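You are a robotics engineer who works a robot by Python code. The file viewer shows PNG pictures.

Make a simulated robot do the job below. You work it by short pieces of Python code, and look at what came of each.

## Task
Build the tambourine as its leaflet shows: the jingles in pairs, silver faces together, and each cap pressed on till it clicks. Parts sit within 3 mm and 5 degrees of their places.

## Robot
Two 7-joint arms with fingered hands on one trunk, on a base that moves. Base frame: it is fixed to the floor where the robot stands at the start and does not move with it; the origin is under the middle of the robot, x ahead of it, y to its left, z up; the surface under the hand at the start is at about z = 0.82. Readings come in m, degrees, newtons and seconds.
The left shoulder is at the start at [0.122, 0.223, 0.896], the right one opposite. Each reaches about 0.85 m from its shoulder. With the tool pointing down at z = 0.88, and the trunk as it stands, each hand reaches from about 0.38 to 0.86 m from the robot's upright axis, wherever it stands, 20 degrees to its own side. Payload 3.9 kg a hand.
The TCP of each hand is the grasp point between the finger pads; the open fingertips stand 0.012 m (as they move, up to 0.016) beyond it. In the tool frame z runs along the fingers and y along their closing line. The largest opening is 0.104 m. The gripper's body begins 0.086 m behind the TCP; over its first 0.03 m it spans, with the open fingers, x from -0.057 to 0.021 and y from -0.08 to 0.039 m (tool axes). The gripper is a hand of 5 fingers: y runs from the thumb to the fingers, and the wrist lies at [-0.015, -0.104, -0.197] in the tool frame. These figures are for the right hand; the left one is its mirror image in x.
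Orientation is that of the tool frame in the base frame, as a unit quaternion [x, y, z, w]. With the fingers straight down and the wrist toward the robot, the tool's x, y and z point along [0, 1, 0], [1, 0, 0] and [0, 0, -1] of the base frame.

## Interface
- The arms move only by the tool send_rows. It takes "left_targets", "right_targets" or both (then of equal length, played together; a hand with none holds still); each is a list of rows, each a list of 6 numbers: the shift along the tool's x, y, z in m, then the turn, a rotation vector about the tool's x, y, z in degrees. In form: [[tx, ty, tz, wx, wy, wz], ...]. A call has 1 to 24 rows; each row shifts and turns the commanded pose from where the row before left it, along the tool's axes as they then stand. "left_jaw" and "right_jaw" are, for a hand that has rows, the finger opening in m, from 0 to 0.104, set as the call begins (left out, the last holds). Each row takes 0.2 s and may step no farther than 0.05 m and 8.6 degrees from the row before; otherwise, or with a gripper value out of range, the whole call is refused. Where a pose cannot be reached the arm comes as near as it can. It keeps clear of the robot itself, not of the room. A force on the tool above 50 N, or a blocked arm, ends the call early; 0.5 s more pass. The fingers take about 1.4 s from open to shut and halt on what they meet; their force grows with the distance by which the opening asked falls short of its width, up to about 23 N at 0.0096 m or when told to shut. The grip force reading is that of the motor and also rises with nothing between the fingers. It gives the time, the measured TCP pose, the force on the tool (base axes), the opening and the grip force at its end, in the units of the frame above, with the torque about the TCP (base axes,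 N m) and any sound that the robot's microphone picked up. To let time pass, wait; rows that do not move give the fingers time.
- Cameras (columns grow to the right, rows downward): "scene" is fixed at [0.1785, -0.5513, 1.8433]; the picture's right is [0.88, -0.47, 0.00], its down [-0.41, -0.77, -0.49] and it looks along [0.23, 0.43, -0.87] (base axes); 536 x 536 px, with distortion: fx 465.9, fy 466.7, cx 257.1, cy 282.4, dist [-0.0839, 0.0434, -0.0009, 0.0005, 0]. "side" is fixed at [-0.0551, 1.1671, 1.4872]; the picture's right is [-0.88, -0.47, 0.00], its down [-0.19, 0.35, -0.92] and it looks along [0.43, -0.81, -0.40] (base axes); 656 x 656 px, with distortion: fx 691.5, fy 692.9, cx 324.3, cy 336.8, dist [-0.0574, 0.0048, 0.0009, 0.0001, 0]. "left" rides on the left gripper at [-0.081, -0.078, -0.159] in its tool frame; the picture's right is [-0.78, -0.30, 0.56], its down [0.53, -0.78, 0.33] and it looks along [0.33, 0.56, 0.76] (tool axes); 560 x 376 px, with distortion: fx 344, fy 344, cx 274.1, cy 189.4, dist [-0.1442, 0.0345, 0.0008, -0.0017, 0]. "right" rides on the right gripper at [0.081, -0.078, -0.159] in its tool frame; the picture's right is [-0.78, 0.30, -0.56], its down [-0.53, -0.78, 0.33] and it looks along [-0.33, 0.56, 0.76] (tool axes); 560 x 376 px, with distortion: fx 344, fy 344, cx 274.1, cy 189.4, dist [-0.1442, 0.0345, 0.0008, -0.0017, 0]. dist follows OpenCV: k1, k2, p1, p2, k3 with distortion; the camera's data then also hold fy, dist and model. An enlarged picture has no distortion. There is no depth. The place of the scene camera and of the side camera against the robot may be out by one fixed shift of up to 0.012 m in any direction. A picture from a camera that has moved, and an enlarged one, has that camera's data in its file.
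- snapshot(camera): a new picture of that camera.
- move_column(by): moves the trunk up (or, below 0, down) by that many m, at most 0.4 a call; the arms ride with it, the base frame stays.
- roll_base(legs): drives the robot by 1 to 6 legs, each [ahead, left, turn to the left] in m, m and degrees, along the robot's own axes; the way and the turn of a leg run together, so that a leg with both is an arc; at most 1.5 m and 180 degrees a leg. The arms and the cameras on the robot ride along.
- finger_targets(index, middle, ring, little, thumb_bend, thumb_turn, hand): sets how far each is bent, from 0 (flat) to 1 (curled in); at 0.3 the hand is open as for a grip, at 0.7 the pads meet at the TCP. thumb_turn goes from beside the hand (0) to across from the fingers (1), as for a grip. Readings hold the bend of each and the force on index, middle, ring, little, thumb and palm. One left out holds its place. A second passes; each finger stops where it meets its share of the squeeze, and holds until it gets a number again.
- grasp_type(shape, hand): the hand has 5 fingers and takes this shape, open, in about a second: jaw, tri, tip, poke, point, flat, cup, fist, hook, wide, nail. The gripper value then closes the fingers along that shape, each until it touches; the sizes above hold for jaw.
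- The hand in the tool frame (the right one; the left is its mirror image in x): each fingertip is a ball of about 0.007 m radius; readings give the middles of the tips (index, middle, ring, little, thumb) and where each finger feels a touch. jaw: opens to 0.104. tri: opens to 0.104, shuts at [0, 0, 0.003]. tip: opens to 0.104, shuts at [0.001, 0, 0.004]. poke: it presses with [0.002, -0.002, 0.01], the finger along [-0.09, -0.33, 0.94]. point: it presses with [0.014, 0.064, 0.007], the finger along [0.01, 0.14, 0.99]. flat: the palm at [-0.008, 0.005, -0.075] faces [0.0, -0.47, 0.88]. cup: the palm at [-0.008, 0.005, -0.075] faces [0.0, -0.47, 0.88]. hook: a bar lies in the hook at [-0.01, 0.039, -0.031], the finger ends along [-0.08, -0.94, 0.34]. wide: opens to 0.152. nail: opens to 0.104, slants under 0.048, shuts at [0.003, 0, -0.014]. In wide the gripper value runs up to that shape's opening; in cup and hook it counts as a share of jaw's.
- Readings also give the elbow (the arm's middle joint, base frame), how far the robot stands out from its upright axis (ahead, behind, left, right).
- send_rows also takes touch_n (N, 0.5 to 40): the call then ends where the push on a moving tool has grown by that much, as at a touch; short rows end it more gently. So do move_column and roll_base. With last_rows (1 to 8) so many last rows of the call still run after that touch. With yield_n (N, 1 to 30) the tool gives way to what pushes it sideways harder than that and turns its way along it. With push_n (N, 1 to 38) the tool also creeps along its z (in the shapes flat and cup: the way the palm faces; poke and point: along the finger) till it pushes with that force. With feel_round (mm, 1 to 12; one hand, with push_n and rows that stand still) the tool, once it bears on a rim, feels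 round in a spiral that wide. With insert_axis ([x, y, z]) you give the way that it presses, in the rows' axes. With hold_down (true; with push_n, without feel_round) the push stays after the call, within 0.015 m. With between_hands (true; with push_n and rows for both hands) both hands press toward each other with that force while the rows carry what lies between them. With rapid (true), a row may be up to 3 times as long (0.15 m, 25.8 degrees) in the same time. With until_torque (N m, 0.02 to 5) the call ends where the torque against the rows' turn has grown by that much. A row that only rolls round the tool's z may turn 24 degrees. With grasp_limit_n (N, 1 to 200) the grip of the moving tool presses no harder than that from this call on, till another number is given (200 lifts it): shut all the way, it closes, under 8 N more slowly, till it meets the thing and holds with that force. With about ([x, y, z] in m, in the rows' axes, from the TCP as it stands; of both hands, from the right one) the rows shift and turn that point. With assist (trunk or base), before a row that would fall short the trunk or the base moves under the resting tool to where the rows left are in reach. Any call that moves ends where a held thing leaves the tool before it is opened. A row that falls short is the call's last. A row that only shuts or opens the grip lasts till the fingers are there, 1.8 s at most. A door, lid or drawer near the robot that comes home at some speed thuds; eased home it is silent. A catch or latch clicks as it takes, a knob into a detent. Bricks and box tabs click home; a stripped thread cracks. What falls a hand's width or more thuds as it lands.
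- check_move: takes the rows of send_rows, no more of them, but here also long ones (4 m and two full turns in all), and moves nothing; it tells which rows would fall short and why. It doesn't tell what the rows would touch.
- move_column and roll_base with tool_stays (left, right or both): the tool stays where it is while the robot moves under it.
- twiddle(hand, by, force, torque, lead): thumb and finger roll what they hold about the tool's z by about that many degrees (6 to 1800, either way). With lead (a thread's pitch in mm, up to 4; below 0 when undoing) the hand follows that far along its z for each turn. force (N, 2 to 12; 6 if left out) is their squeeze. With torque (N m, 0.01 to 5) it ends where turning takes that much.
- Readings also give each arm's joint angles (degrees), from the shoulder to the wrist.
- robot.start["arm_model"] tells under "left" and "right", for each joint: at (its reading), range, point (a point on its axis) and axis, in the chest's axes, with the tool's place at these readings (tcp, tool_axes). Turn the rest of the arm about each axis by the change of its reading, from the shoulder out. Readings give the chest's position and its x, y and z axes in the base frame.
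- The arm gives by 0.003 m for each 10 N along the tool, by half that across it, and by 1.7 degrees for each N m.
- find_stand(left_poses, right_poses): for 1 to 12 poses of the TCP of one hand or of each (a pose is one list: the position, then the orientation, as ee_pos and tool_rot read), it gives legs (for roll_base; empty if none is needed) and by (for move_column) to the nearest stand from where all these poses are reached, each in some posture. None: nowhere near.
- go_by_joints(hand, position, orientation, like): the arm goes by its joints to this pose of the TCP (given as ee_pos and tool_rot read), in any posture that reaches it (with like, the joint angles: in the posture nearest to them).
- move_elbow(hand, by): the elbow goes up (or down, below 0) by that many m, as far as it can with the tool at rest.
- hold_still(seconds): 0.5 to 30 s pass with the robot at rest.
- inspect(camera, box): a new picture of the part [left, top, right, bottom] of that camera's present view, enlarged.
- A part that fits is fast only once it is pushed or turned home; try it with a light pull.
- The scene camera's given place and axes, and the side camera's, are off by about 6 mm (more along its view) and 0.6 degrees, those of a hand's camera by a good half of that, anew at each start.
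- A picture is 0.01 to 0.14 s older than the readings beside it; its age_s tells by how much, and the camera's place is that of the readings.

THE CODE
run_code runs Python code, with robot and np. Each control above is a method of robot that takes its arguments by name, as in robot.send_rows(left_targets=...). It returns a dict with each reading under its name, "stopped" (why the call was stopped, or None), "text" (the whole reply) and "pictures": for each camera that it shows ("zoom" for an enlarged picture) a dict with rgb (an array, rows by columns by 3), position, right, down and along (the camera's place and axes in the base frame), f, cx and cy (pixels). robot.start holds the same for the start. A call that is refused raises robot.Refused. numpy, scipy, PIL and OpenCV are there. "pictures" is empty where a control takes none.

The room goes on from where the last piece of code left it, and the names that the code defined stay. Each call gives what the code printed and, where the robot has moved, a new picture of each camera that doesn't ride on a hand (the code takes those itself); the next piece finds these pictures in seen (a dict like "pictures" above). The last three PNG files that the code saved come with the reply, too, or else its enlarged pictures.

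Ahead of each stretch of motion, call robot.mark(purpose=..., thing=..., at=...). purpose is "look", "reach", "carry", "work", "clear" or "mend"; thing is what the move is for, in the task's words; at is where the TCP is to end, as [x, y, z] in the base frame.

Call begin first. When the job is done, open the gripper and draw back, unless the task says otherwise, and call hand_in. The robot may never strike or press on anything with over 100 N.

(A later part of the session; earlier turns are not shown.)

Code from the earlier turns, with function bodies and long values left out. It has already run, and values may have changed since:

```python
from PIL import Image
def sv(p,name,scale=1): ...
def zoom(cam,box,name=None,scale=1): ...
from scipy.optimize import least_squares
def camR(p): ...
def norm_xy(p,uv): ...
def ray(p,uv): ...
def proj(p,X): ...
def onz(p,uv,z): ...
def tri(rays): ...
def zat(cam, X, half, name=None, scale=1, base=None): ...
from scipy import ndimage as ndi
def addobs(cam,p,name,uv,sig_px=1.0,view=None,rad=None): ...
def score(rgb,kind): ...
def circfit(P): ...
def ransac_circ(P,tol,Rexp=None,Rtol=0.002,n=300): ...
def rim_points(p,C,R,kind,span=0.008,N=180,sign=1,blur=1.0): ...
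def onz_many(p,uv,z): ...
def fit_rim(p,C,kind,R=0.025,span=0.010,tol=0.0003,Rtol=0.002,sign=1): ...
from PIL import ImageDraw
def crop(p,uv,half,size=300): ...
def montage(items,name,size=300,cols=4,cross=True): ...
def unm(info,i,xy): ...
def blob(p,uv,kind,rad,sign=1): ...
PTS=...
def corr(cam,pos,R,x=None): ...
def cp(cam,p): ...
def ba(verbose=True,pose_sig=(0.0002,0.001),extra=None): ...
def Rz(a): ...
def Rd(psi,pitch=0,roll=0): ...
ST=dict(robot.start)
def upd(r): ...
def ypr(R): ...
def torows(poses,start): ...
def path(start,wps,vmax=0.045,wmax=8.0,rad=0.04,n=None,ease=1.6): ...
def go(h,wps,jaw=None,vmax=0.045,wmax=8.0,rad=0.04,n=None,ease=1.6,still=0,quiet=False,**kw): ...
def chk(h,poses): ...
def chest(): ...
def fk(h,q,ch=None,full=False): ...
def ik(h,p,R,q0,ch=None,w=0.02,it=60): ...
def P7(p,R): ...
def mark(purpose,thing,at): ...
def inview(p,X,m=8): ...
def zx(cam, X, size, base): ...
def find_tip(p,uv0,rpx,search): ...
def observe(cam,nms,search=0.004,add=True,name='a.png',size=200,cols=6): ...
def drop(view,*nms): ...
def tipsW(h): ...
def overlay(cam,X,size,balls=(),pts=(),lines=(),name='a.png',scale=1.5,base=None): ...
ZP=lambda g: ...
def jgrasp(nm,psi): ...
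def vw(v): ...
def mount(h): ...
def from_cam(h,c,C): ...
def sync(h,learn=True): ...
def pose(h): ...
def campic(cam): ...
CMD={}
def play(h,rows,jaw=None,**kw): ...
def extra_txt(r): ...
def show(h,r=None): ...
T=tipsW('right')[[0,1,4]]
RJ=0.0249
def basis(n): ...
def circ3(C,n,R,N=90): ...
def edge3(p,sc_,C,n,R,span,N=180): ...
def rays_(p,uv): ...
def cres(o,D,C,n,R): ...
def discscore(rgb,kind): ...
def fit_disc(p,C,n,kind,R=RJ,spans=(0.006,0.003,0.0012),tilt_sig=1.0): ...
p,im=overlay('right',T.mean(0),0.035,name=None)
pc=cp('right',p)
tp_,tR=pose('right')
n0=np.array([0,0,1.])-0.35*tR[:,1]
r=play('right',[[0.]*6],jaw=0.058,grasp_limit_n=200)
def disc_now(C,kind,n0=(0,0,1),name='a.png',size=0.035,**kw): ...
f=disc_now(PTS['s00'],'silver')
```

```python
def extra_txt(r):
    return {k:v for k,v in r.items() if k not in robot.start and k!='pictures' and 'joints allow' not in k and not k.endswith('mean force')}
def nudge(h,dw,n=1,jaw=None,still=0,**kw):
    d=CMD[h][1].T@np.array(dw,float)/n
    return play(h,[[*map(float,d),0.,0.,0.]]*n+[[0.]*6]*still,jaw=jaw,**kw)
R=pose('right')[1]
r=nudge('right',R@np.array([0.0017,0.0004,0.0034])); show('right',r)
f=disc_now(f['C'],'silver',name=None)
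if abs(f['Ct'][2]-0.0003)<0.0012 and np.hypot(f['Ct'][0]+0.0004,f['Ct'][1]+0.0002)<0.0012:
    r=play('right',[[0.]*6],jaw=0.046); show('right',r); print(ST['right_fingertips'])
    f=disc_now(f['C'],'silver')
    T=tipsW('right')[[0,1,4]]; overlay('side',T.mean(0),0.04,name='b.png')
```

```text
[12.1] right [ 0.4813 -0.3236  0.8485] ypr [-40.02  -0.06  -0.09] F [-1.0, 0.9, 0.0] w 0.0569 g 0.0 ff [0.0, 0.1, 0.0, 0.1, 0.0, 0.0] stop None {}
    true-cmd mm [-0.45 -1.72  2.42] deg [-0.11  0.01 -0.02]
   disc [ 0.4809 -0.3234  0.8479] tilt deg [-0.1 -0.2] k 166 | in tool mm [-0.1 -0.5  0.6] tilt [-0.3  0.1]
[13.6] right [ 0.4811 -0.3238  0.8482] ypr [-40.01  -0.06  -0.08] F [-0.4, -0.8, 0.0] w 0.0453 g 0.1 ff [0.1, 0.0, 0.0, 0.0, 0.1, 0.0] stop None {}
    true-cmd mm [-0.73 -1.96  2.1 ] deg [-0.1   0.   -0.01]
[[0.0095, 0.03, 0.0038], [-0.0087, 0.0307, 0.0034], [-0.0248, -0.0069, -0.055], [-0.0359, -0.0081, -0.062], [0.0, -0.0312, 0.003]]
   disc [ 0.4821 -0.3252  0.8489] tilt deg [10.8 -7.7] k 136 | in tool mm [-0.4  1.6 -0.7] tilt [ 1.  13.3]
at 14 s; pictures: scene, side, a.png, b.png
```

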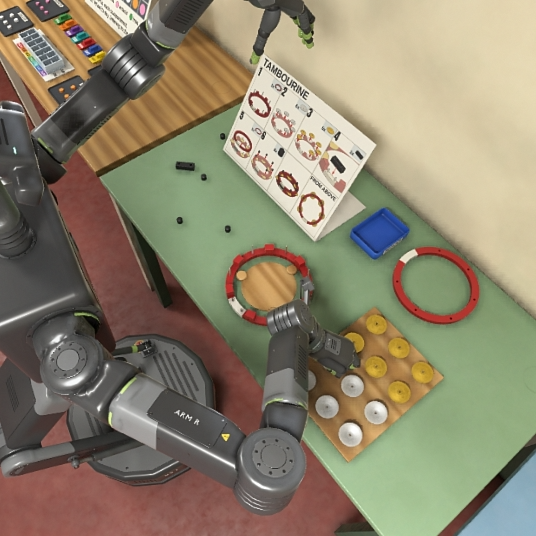

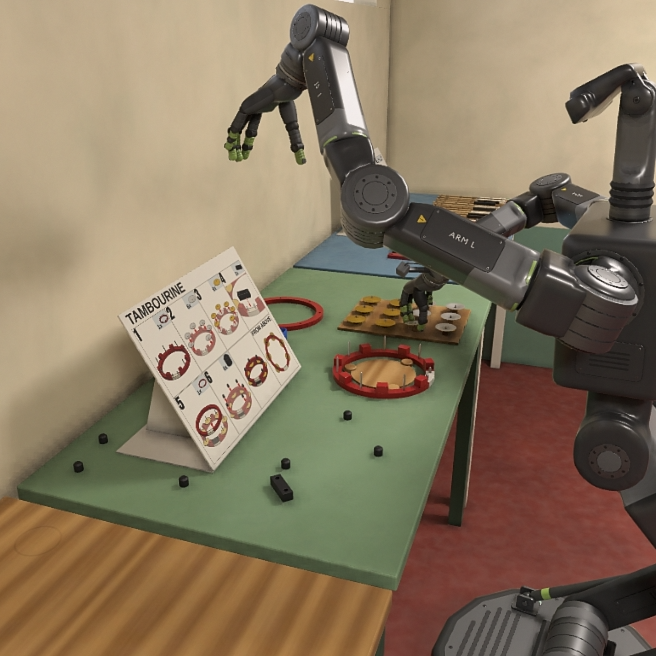

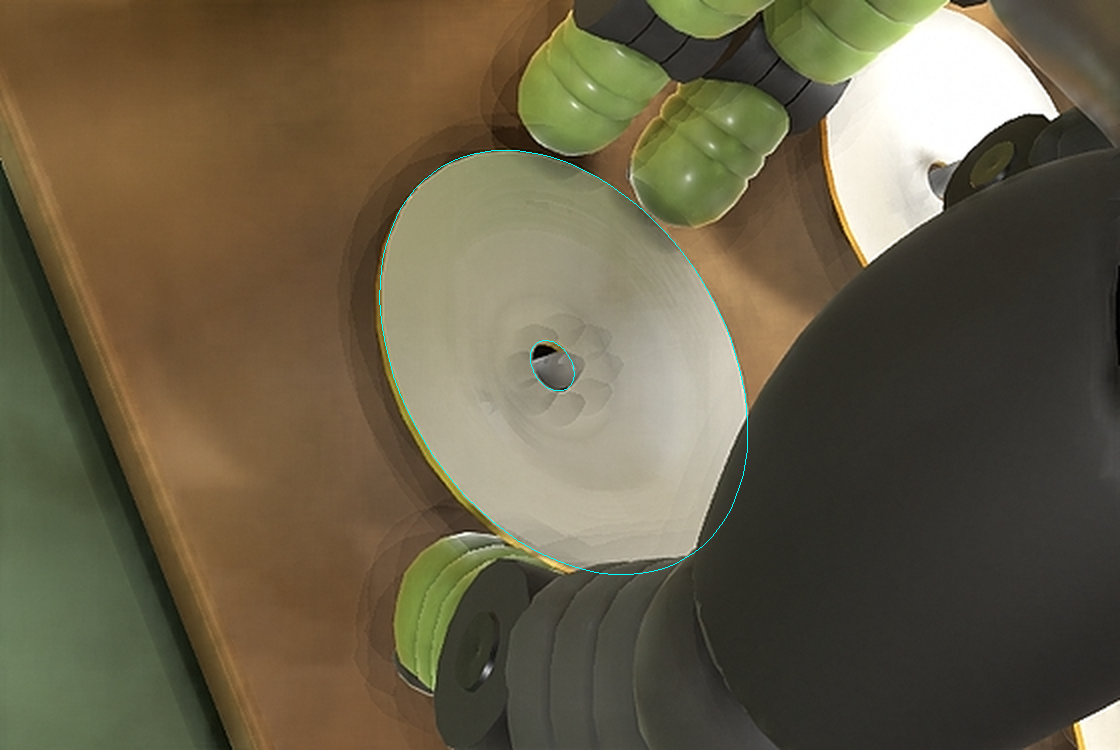

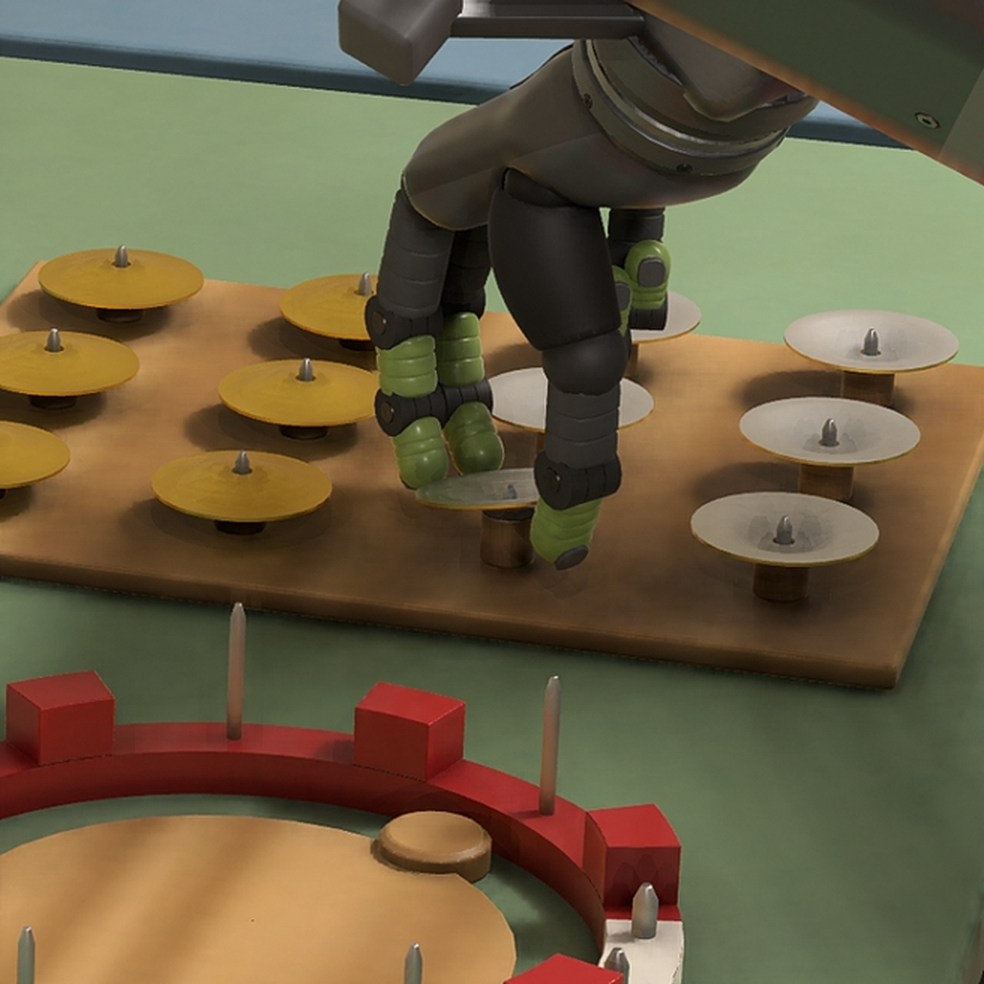

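```python
T=tipsW('right')[[0,1,4]]; b=[(t,0.007) for t in T]
overlay('right',T[2]+[0,0,0.004],0.018,balls=b,lines=[circ3(f['C'],f['n'],RJ)],name='a.png',scale=2)
overlay('right',T[:2].mean(0),0.018,balls=b,lines=[circ3(f['C'],f['n'],RJ)],name='b.png',scale=2)
p=zat('side',T.mean(0)+[0,0,0.008],20,base=cp('side',campic('side'))); pc=cp('side',p)
im=Image.fromarray(p['rgb']).resize((1100,1100),Image.LANCZOS); d=ImageDraw.Draw(im); s=1100/656
for t in T:
    u,v=(proj(pc,t)[0]+0.5)*s; rr=0.007*pc['f']/np.linalg.norm(t-pc['position'])*s; d.ellipse([u-rr,v-rr,u+rr,v+rr],outline=(255,0,255))
d.line([tuple(v) for v in (proj(pc,circ3(f['C'],f['n'],RJ))+0.5)*s],fill=(0,255,255)); im.save('c.png')
```

```text
at 14 s; pictures: a.png, b.png, c.png
```

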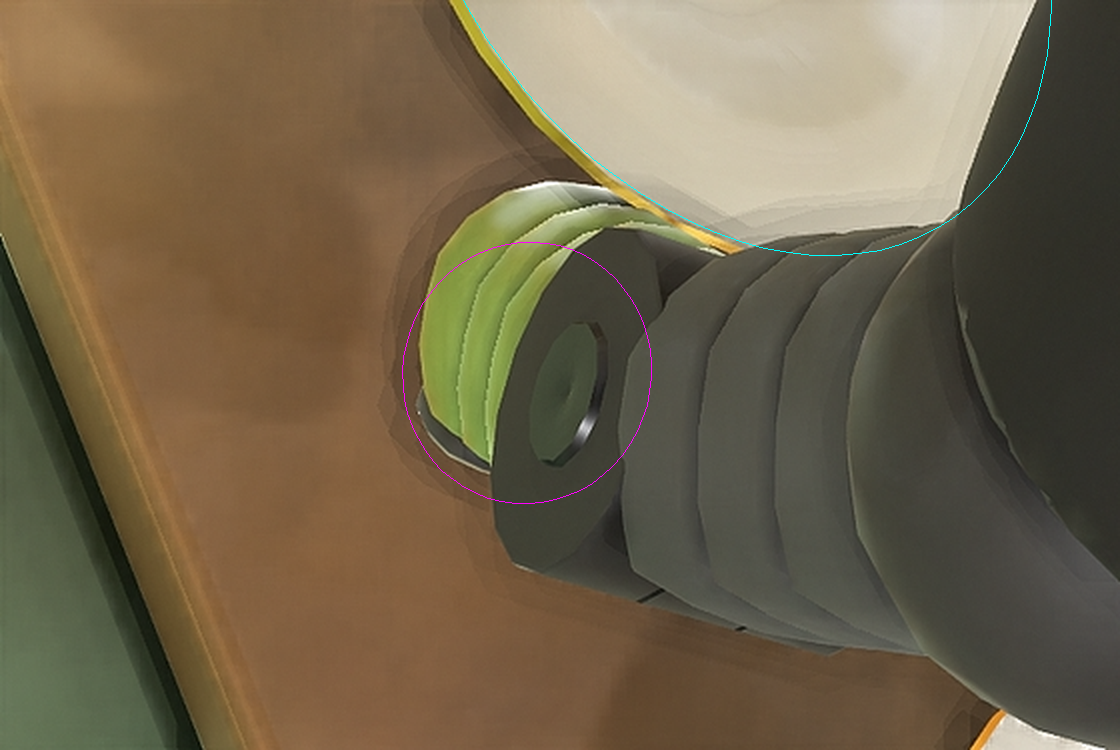

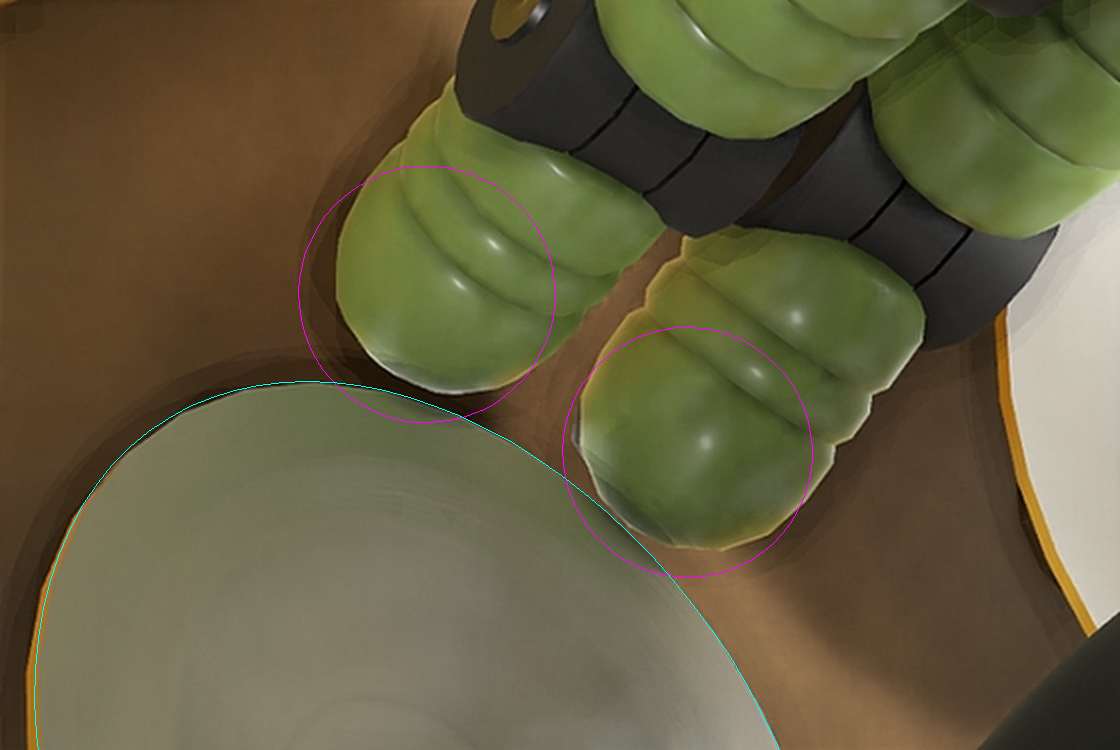

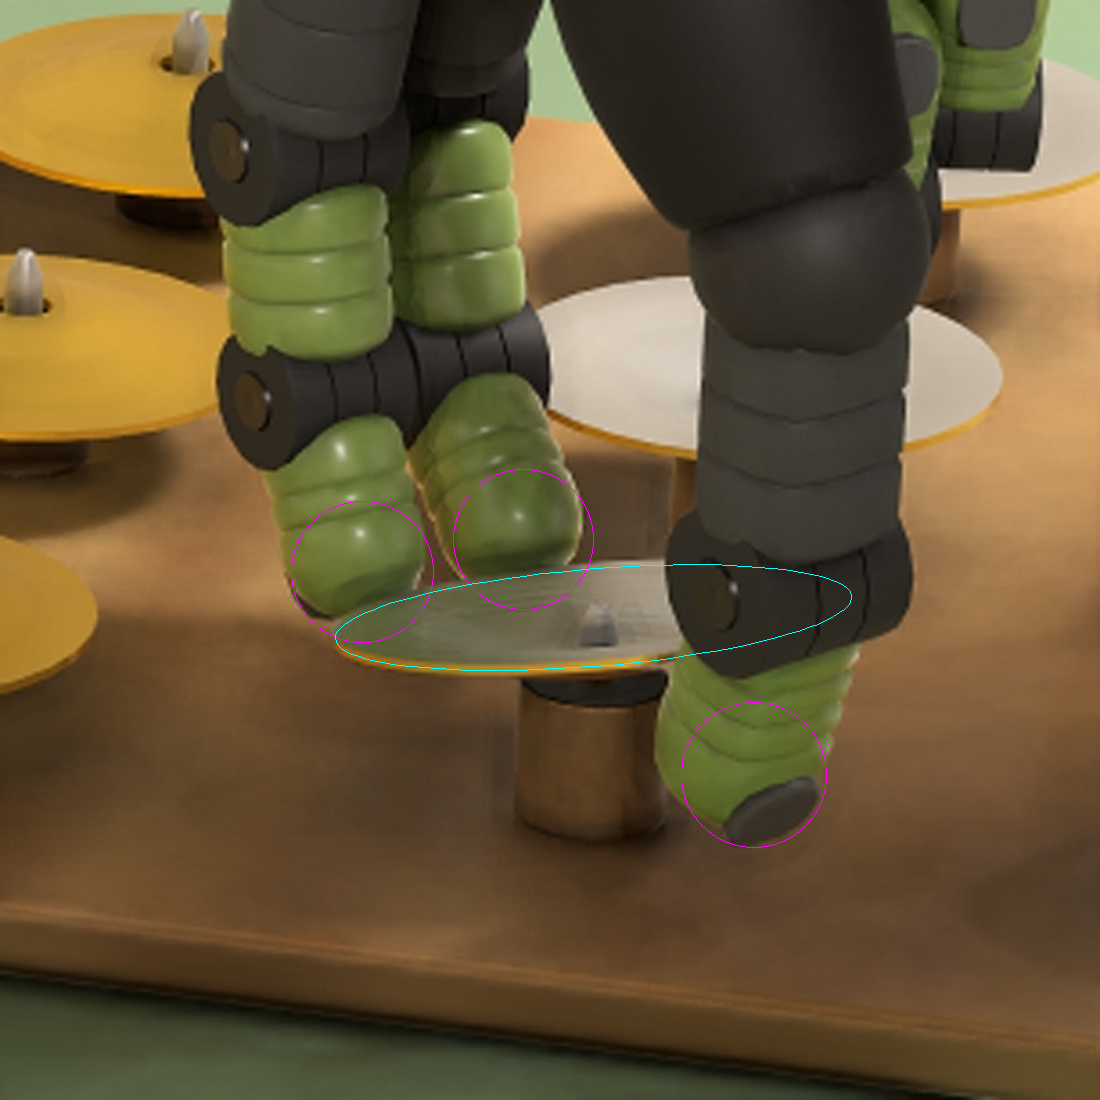

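```python
GT=np.array([0.0004,0.0025,0.0014])   # where the rim's top centre should be in the tool frame
p,R=pose('right'); tgt=np.array([0.4809,-0.3233,0.8481])-R@GT
mark('mend','silver jingle',tgt)
r=nudge('right',tgt-p,jaw=0.057,still=1); show('right',r)
f=disc_now(PTS['s00'],'silver',name=None)
p,R=pose('right'); e=(np.array([0.4809,-0.3233,0.8481])-p)@R-GT; print('peg off',e*1000)
if np.abs(e).max()<0.0008 and abs(f['nt'][1])<0.03:
    r=play('right',[[0.]*6],jaw=0.0455); show('right',r); print(ST['right_fingertips'])
    f=disc_now(f['C'],'silver')
    T=tipsW('right')[[0,1,4]]; overlay('side',T.mean(0),0.04,name='b.png')
```

```text
[14.3] right [ 0.4792 -0.3214  0.8508] ypr [-40.01  -0.08  -0.1 ] F [-0.1, -1.3, -0.4] w 0.0557 g 0.0 ff [0.0, 0.0, 0.0, 0.1, 0.1, 0.0] stop None {}
    true-cmd mm [-0.24 -1.33  3.35] deg [-0.13  0.   -0.01]
   disc [ 0.481  -0.3234  0.8492] tilt deg [-0.  -0.3] k 177 | in tool mm [-0.4  2.7  1.6] tilt [-0.3  0.3]
peg off [-0.7979  0.0296  1.258 ]
at 14 s; pictures: scene, side, 217_zoom.png
```

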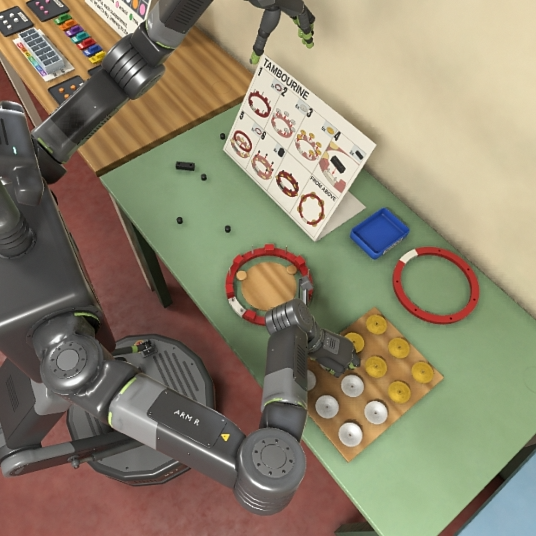

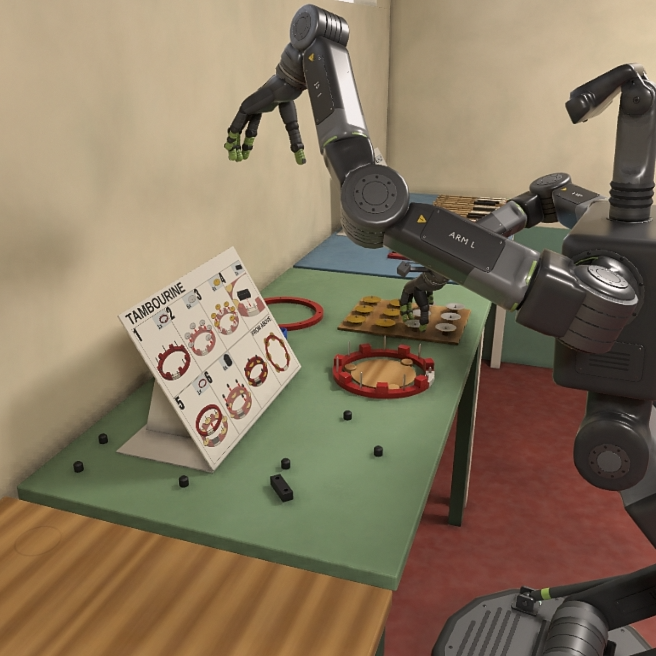

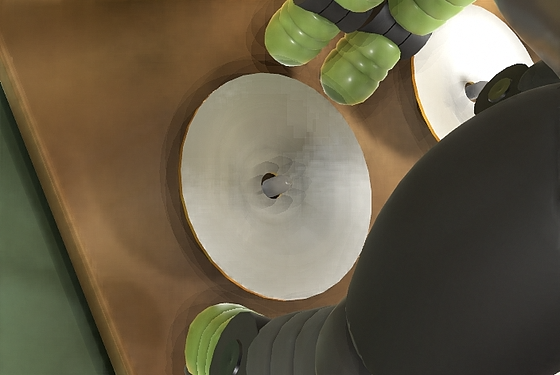

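```python
sync('right',False); print(pose('right')[0]); f=disc_now(PTS['s00'],'silver',name=None)
e=f['Ct']-GT
if abs(e[0])<0.0012 and np.abs(e[1:]).max()<0.0007:
    r=play('right',[[0.]*6],jaw=0.0455); show('right',r); print(ST['right_fingertips'])
    f=disc_now(f['C'],'silver')
    T=tipsW('right')[[0,1,4]]; overlay('side',T.mean(0),0.04,name='b.png')
```

```text
[ 0.4792 -0.3214  0.8508]
   disc [ 0.481  -0.3234  0.8492] tilt deg [-0.  -0.3] k 178 | in tool mm [-0.4  2.7  1.6] tilt [-0.3  0.2]
[15.4] right [ 0.4795 -0.3218  0.8505] ypr [-40.04  -0.05  -0.13] F [-0.2, -0.7, -0.8] w 0.0407 g 0.0 ff [0.1, 0.0, 0.0, 0.1, 0.1, 0.1] stop None {}
    true-cmd mm [ 0.01 -1.76  3.15] deg [-0.13  0.04 -0.04]
[[0.0078, 0.0269, 0.0029], [-0.0084, 0.0256, 0.0031], [-0.0246, -0.0071, -0.0601], [-0.0358, -0.0069, -0.0663], [0.0001, -0.0229, 0.002]]
   disc [ 0.4791 -0.321   0.852 ] tilt deg [-19.2  13.5] k 124 | in tool mm [ 0.4 -0.8 -1.5] tilt [ -2.1 -23.3]
at 16 s; pictures: scene, side, a.png, b.png
```

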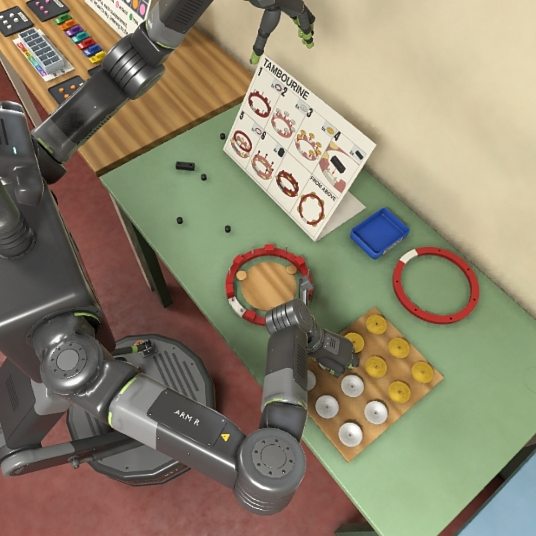

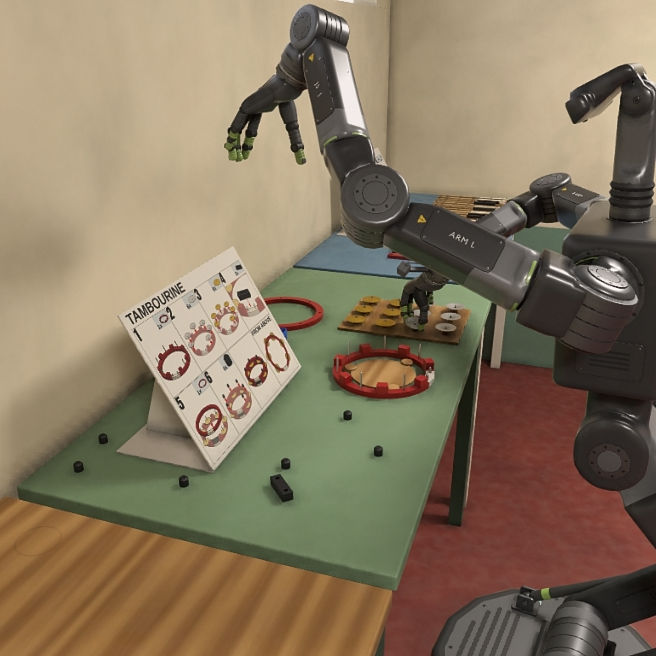

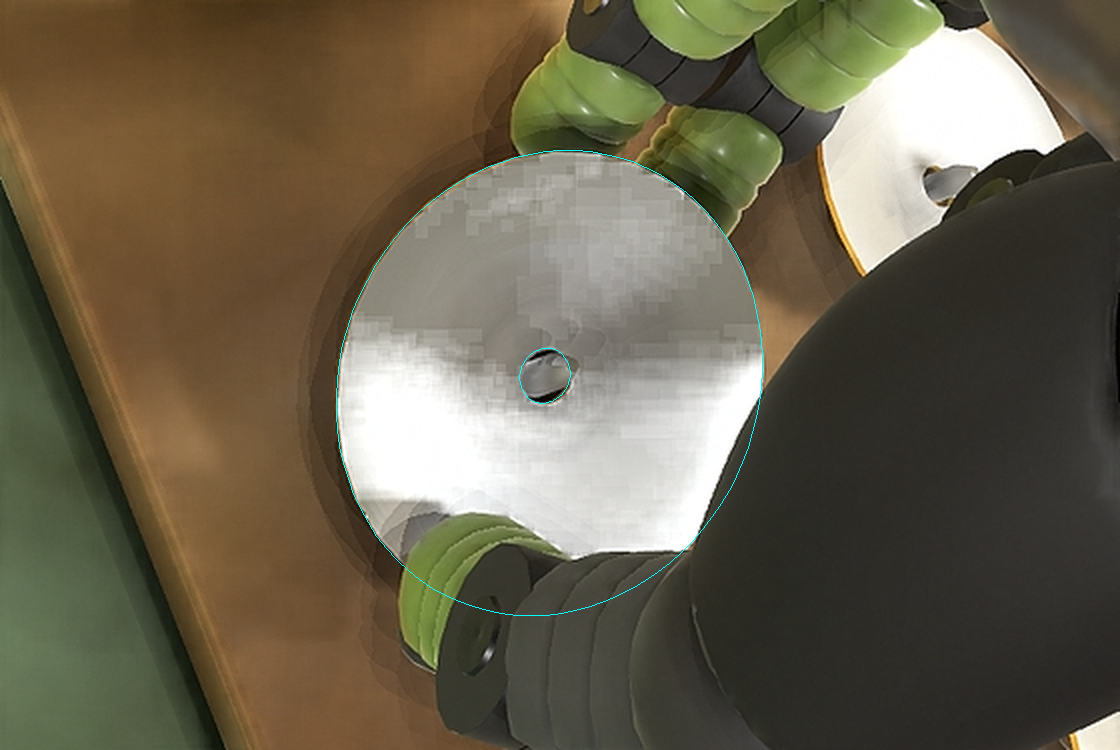

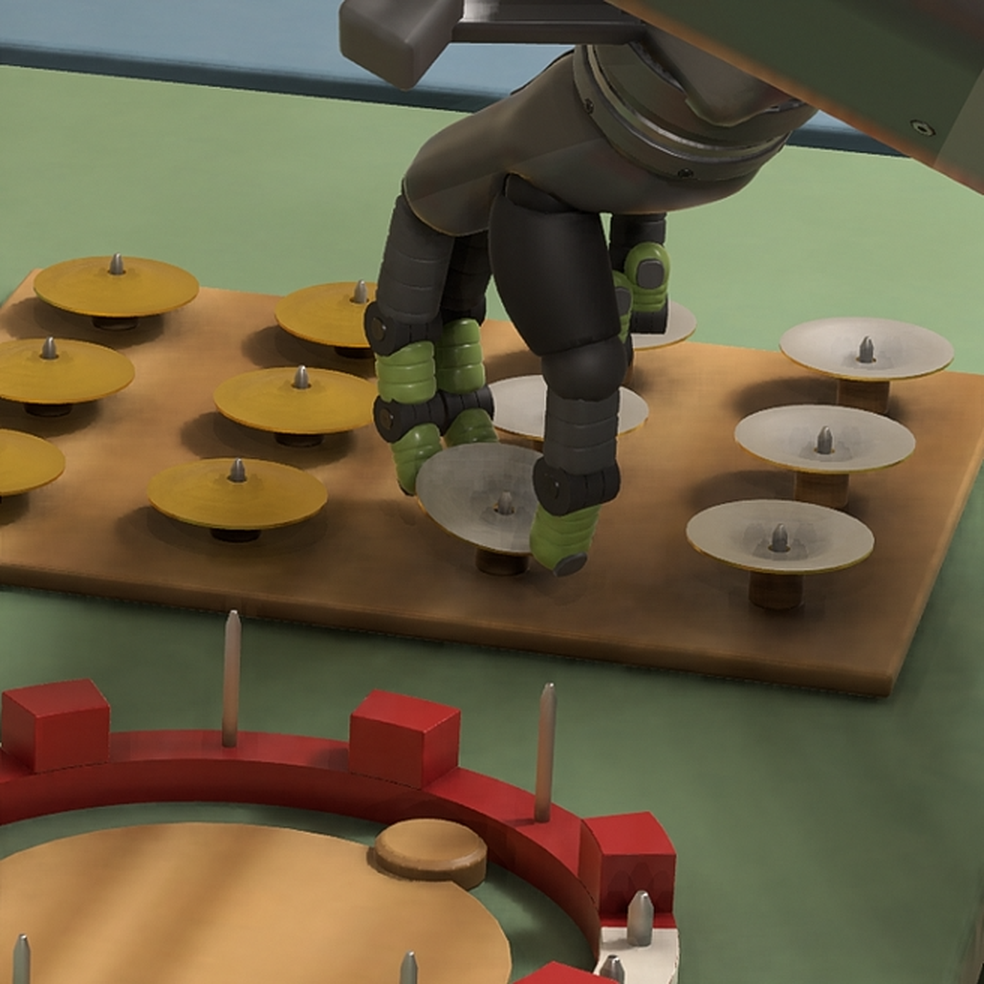

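```python
GT=np.array([0.0002,0.0032,-0.0055])
p,R=pose('right'); d=R@(np.array([-0.0004,0.0027,0.0016])-GT)
mark('mend','silver jingle',p+d)
r=play('right',[[0.]*6],jaw=0.058); 
r=nudge('right',d,n=2); show('right',r)
f=disc_now(PTS['s00'],'silver',name=None)
e=f['Ct']-GT
if abs(e[0])<0.0012 and np.abs(e[1:]).max()<0.0012:
    r=play('right',[[0.]*6],jaw=0.040,grasp_limit_n=2); show('right',r); print(ST['right_fingertips'])
    f=disc_now(f['C'],'silver')
    T=tipsW('right')[[0,1,4]]; overlay('side',T.mean(0),0.04,name='b.png')
```

```text
[17.5] right [ 0.4777 -0.3217  0.8439] ypr [-39.93  -0.05  -0.18] F [0.1, -0.2, -1.0] w 0.0579 g 0.1 ff [0.1, 0.1, 0.0, 0.1, 0.1, 0.1] stop None {}
    true-cmd mm [-1.02 -1.55  3.62] deg [-0.17  0.07  0.07]
   disc [ 0.481  -0.3238  0.8482] tilt deg [-0.4 -0.3] k 160 | in tool mm [ 0.6  3.9 -4.2] tilt [-0.6 -0.1]
at 18 s; pictures: scene, side, 230_zoom.png
```

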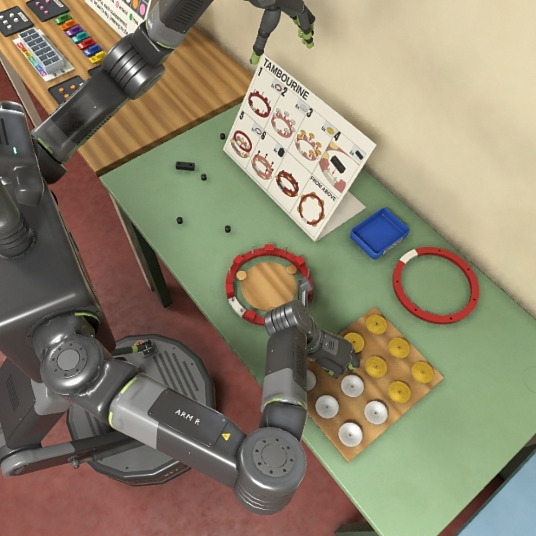

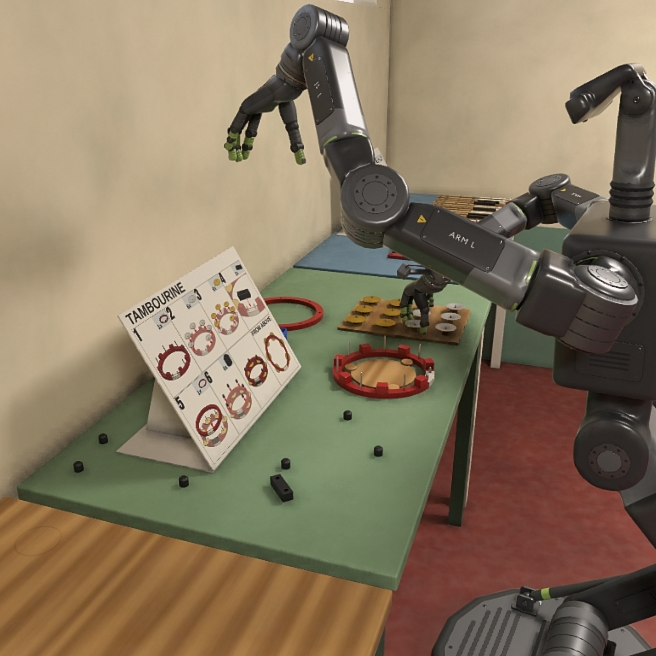

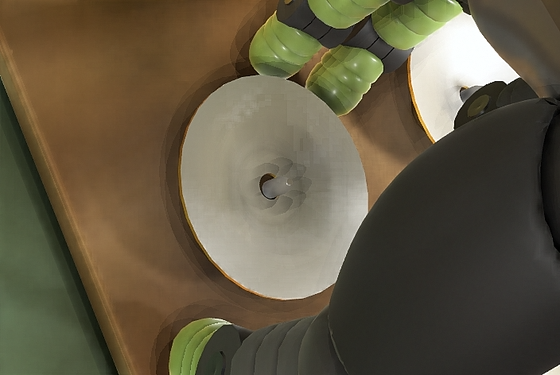

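```python
r=play('right',[[0.]*6],jaw=0.0415,grasp_limit_n=2); show('right',r); print(ST['right_fingertips'])
f=disc_now(f['C'],'silver')
T=tipsW('right')[[0,1,4]]; overlay('side',T.mean(0),0.04,name='b.png');
```

```text
[18.8] right [ 0.4778 -0.3215  0.8442] ypr [-39.89  -0.09  -0.15] F [0.2, -0.1, 0.1] w 0.0389 g 1.1 ff [0.1, 0.2, 0.1, 0.1, 0.4, 0.0] stop None {'right_touch': [None, None, None, None, [-0.0007, -0.0217, -0.0021]]}
    true-cmd mm [-0.88 -1.33  3.94] deg [-0.17  0.03  0.11]
[[0.0099, 0.0271, 0.0033], [-0.0088, 0.0259, 0.0037], [-0.0248, -0.0068, -0.0571], [-0.0362, -0.0076, -0.0647], [-0.0001, -0.0272, 0.0031]]
   disc [ 0.4805 -0.3247  0.8508] tilt deg [-8.9 -2.6] k 135 | in tool mm [-0.7  4.2 -6.6] tilt [-7.9 -5.1]
at 19 s; pictures: scene, side, a.png, b.png
```

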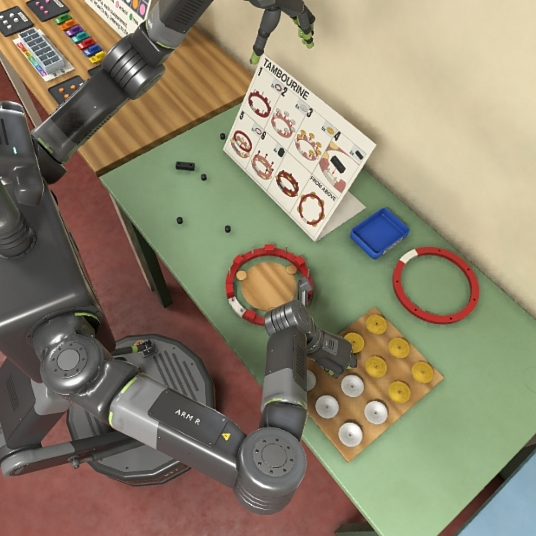

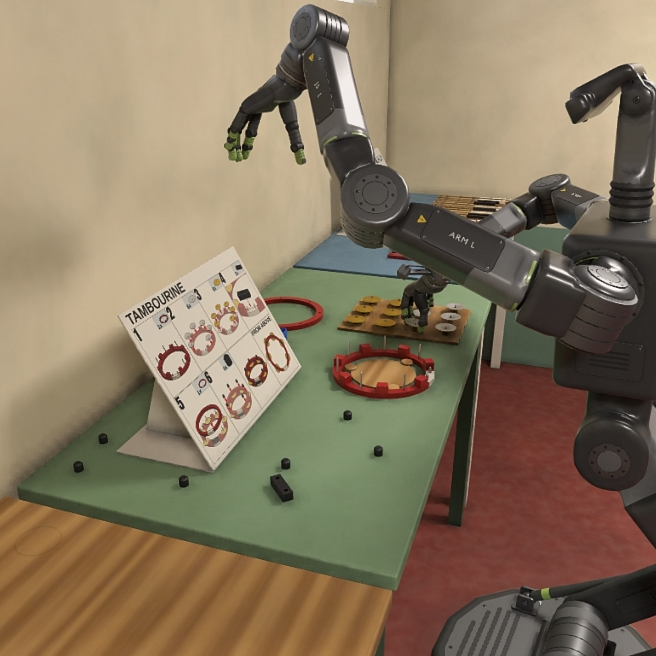

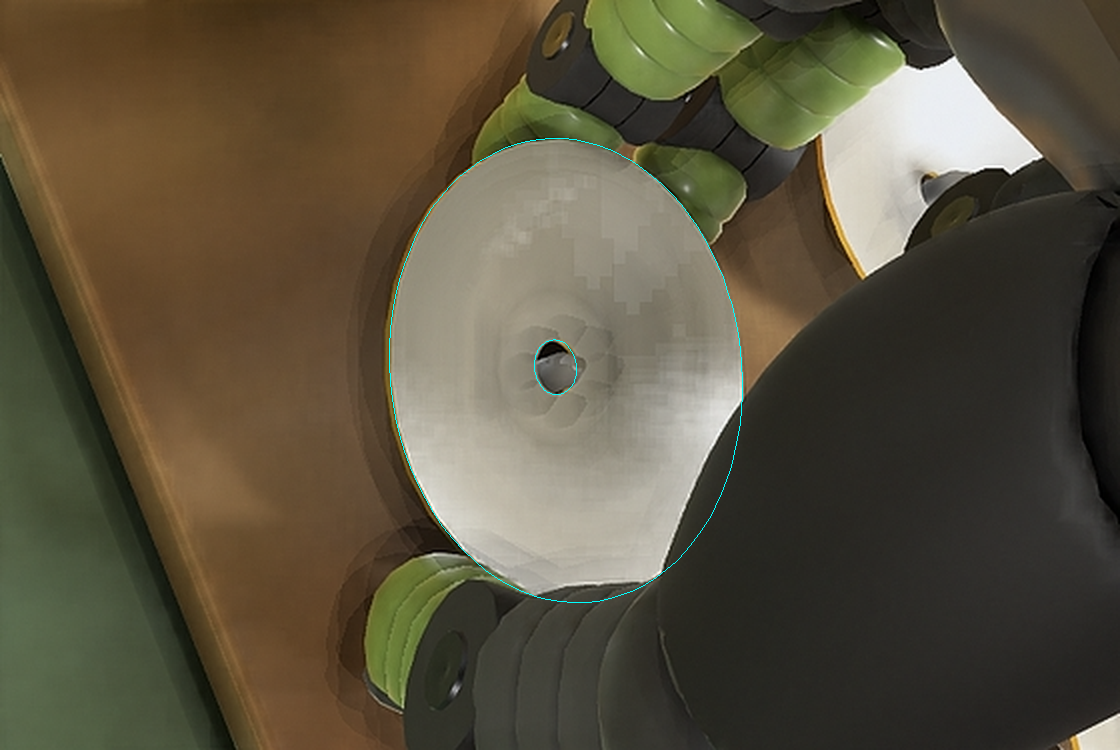

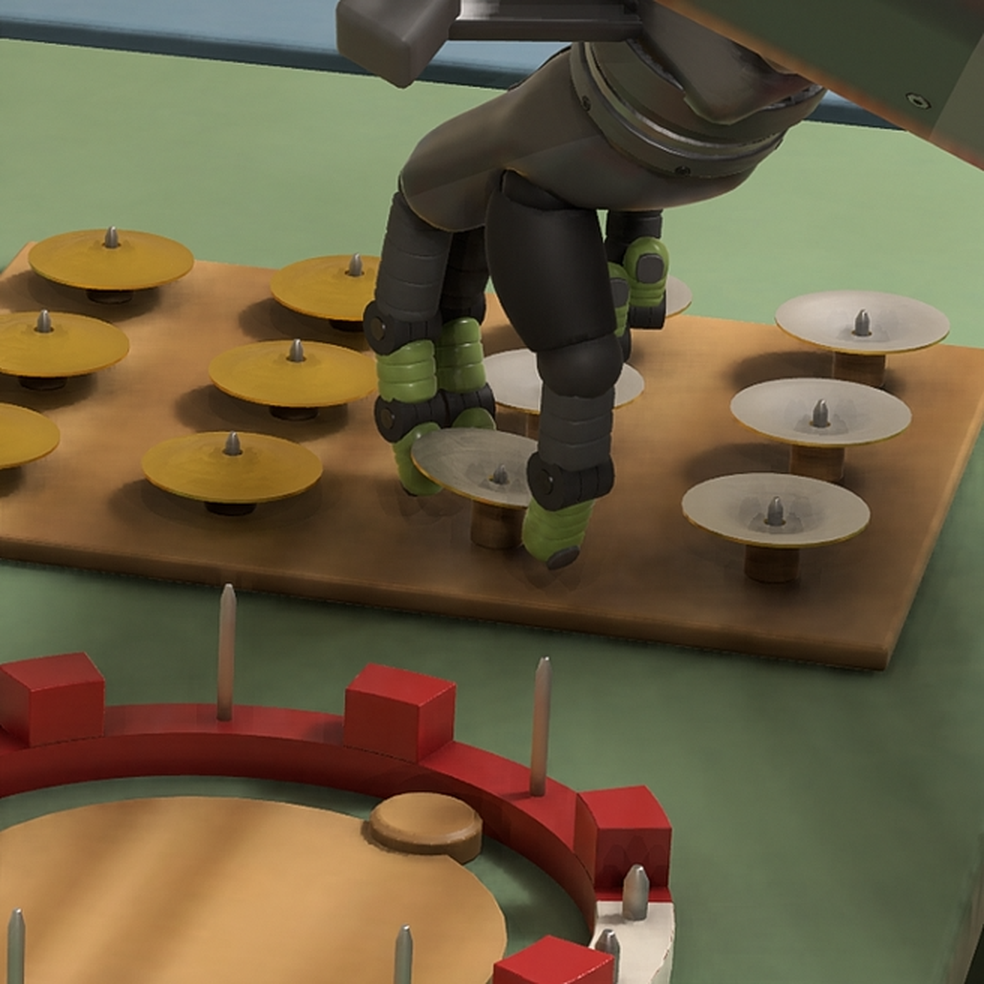

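```python
sync('right',False); f=disc_now(f['C'],'silver',n0=f['n'],name=None)
r=upd(robot.hold_still(seconds=1.5)); sync('right'); show('right',r); print(ST['right_fingertips'],ST['right_bend'])
f=disc_now(f['C'],'silver',n0=f['n'])
```

```text
disc [ 0.4809 -0.3259  0.8492] tilt deg [-9.5 -2. ] k 136 | in tool mm [-1.4  5.2 -4.9] tilt [-7.8 -5.9]
[20.3] right [ 0.4778 -0.3215  0.8441] ypr [-39.9   -0.08  -0.15] F [-1.3, 0.6, -0.5] w 0.0376 g 0.4 ff [0.1, 0.2, 0.0, 0.0, 0.3, 0.0] stop None {'right_touch': [None, None, None, None, [-0.001, -0.0221, -0.0006]]}
    true-cmd mm [-0.91 -1.32  3.83] deg [-0.17  0.04  0.1 ]
[[0.0094, 0.0242, 0.004], [-0.0087, 0.026, 0.0039], [-0.0248, -0.0068, -0.0571], [-0.0363, -0.0074, -0.0625], [-0.0001, -0.0272, 0.0031]] [0.57, 0.56, 0.96, 0.97, 0.55, 1.0]
   disc [ 0.4803 -0.3251  0.8514] tilt deg [-15.2  -6.2] k 127 | in tool mm [-1.1  4.2 -7.3] tilt [-14.7  -7.6]
at 20 s; pictures: scene, side, a.png
```

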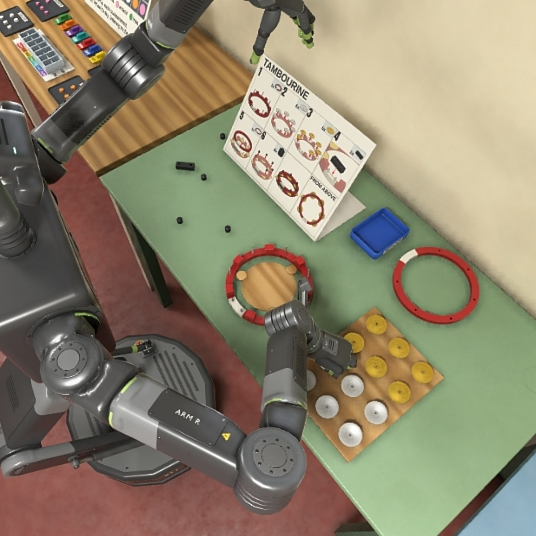

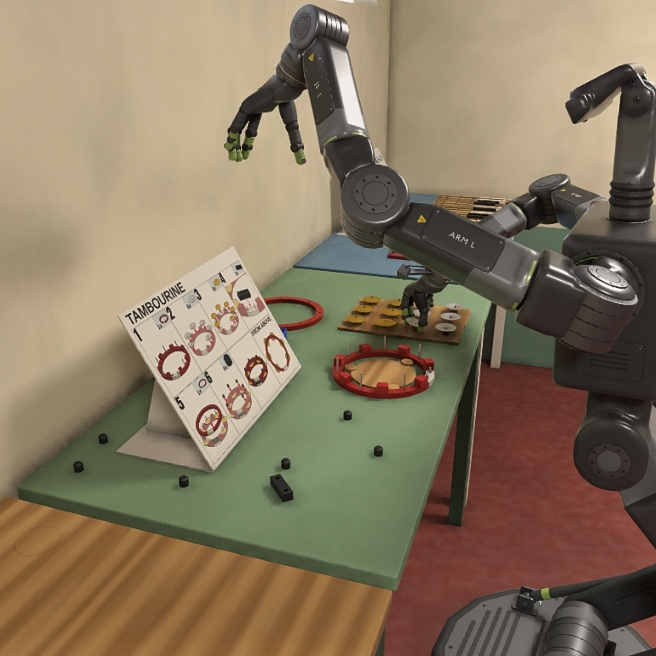

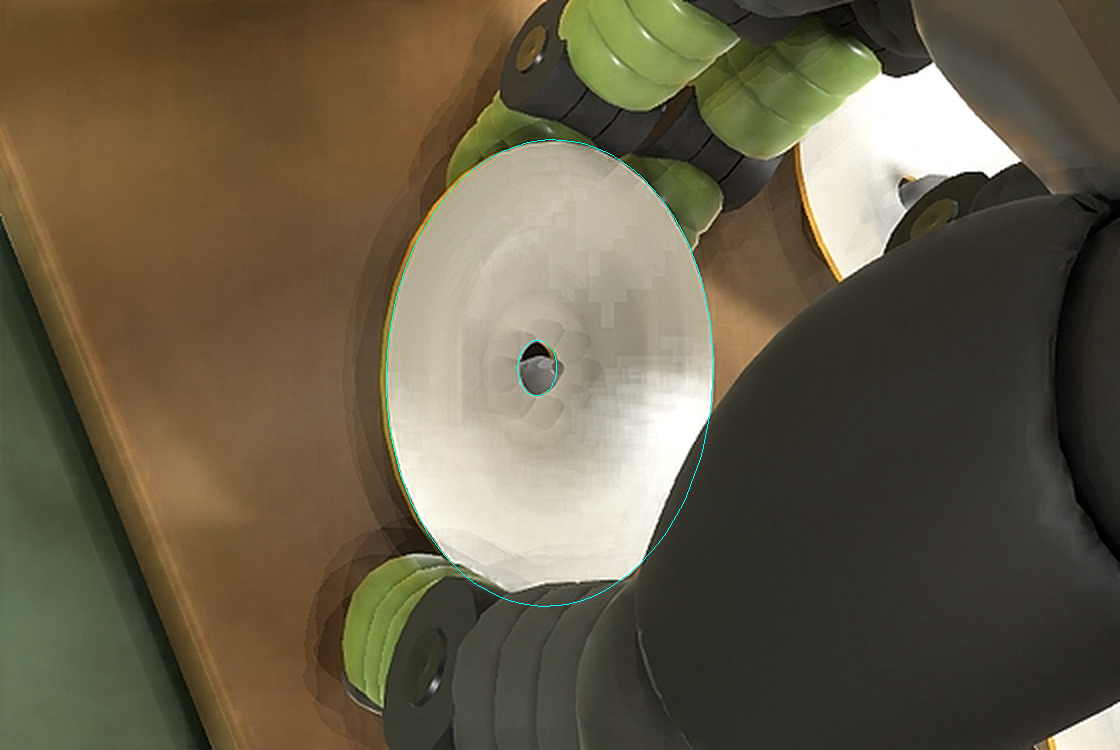

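```python
GT=np.array([0.0003,0.0021,-0.0012])
r=play('right',[[0.]*6],jaw=0.056); f=disc_now(PTS['s00'],'silver',name=None)
p,R=pose('right'); d=R@(np.array([0.0006,0.0039,-0.0042])-GT)
mark('mend','silver jingle',p+d)
r=nudge('right',d,n=1,still=1); show('right',r)
f=disc_now(PTS['s00'],'silver',name='a.png')
```

```text
disc [ 0.4812 -0.3248  0.8486] tilt deg [-0.4 -0.3] k 157 | in tool mm [-0.3  4.6 -4.4] tilt [-0.6 -0.1]
[21.8] right [ 0.4809 -0.3211  0.8471] ypr [-39.95  -0.04  -0.2 ] F [0.4, 0.2, 0.0] w 0.0541 g 0.0 ff [0.0, 0.1, 0.1, 0.0, 0.0, 0.0] stop None {}
    true-cmd mm [ 0.65 -0.03  3.83] deg [-0.18  0.1   0.05]
   disc [ 0.4828 -0.3232  0.8493] tilt deg [-0.2 -0.2] k 154 | in tool mm [-0.4  2.8 -2.1] tilt [-0.5  0. ]
at 22 s; pictures: scene, side, a.png
```

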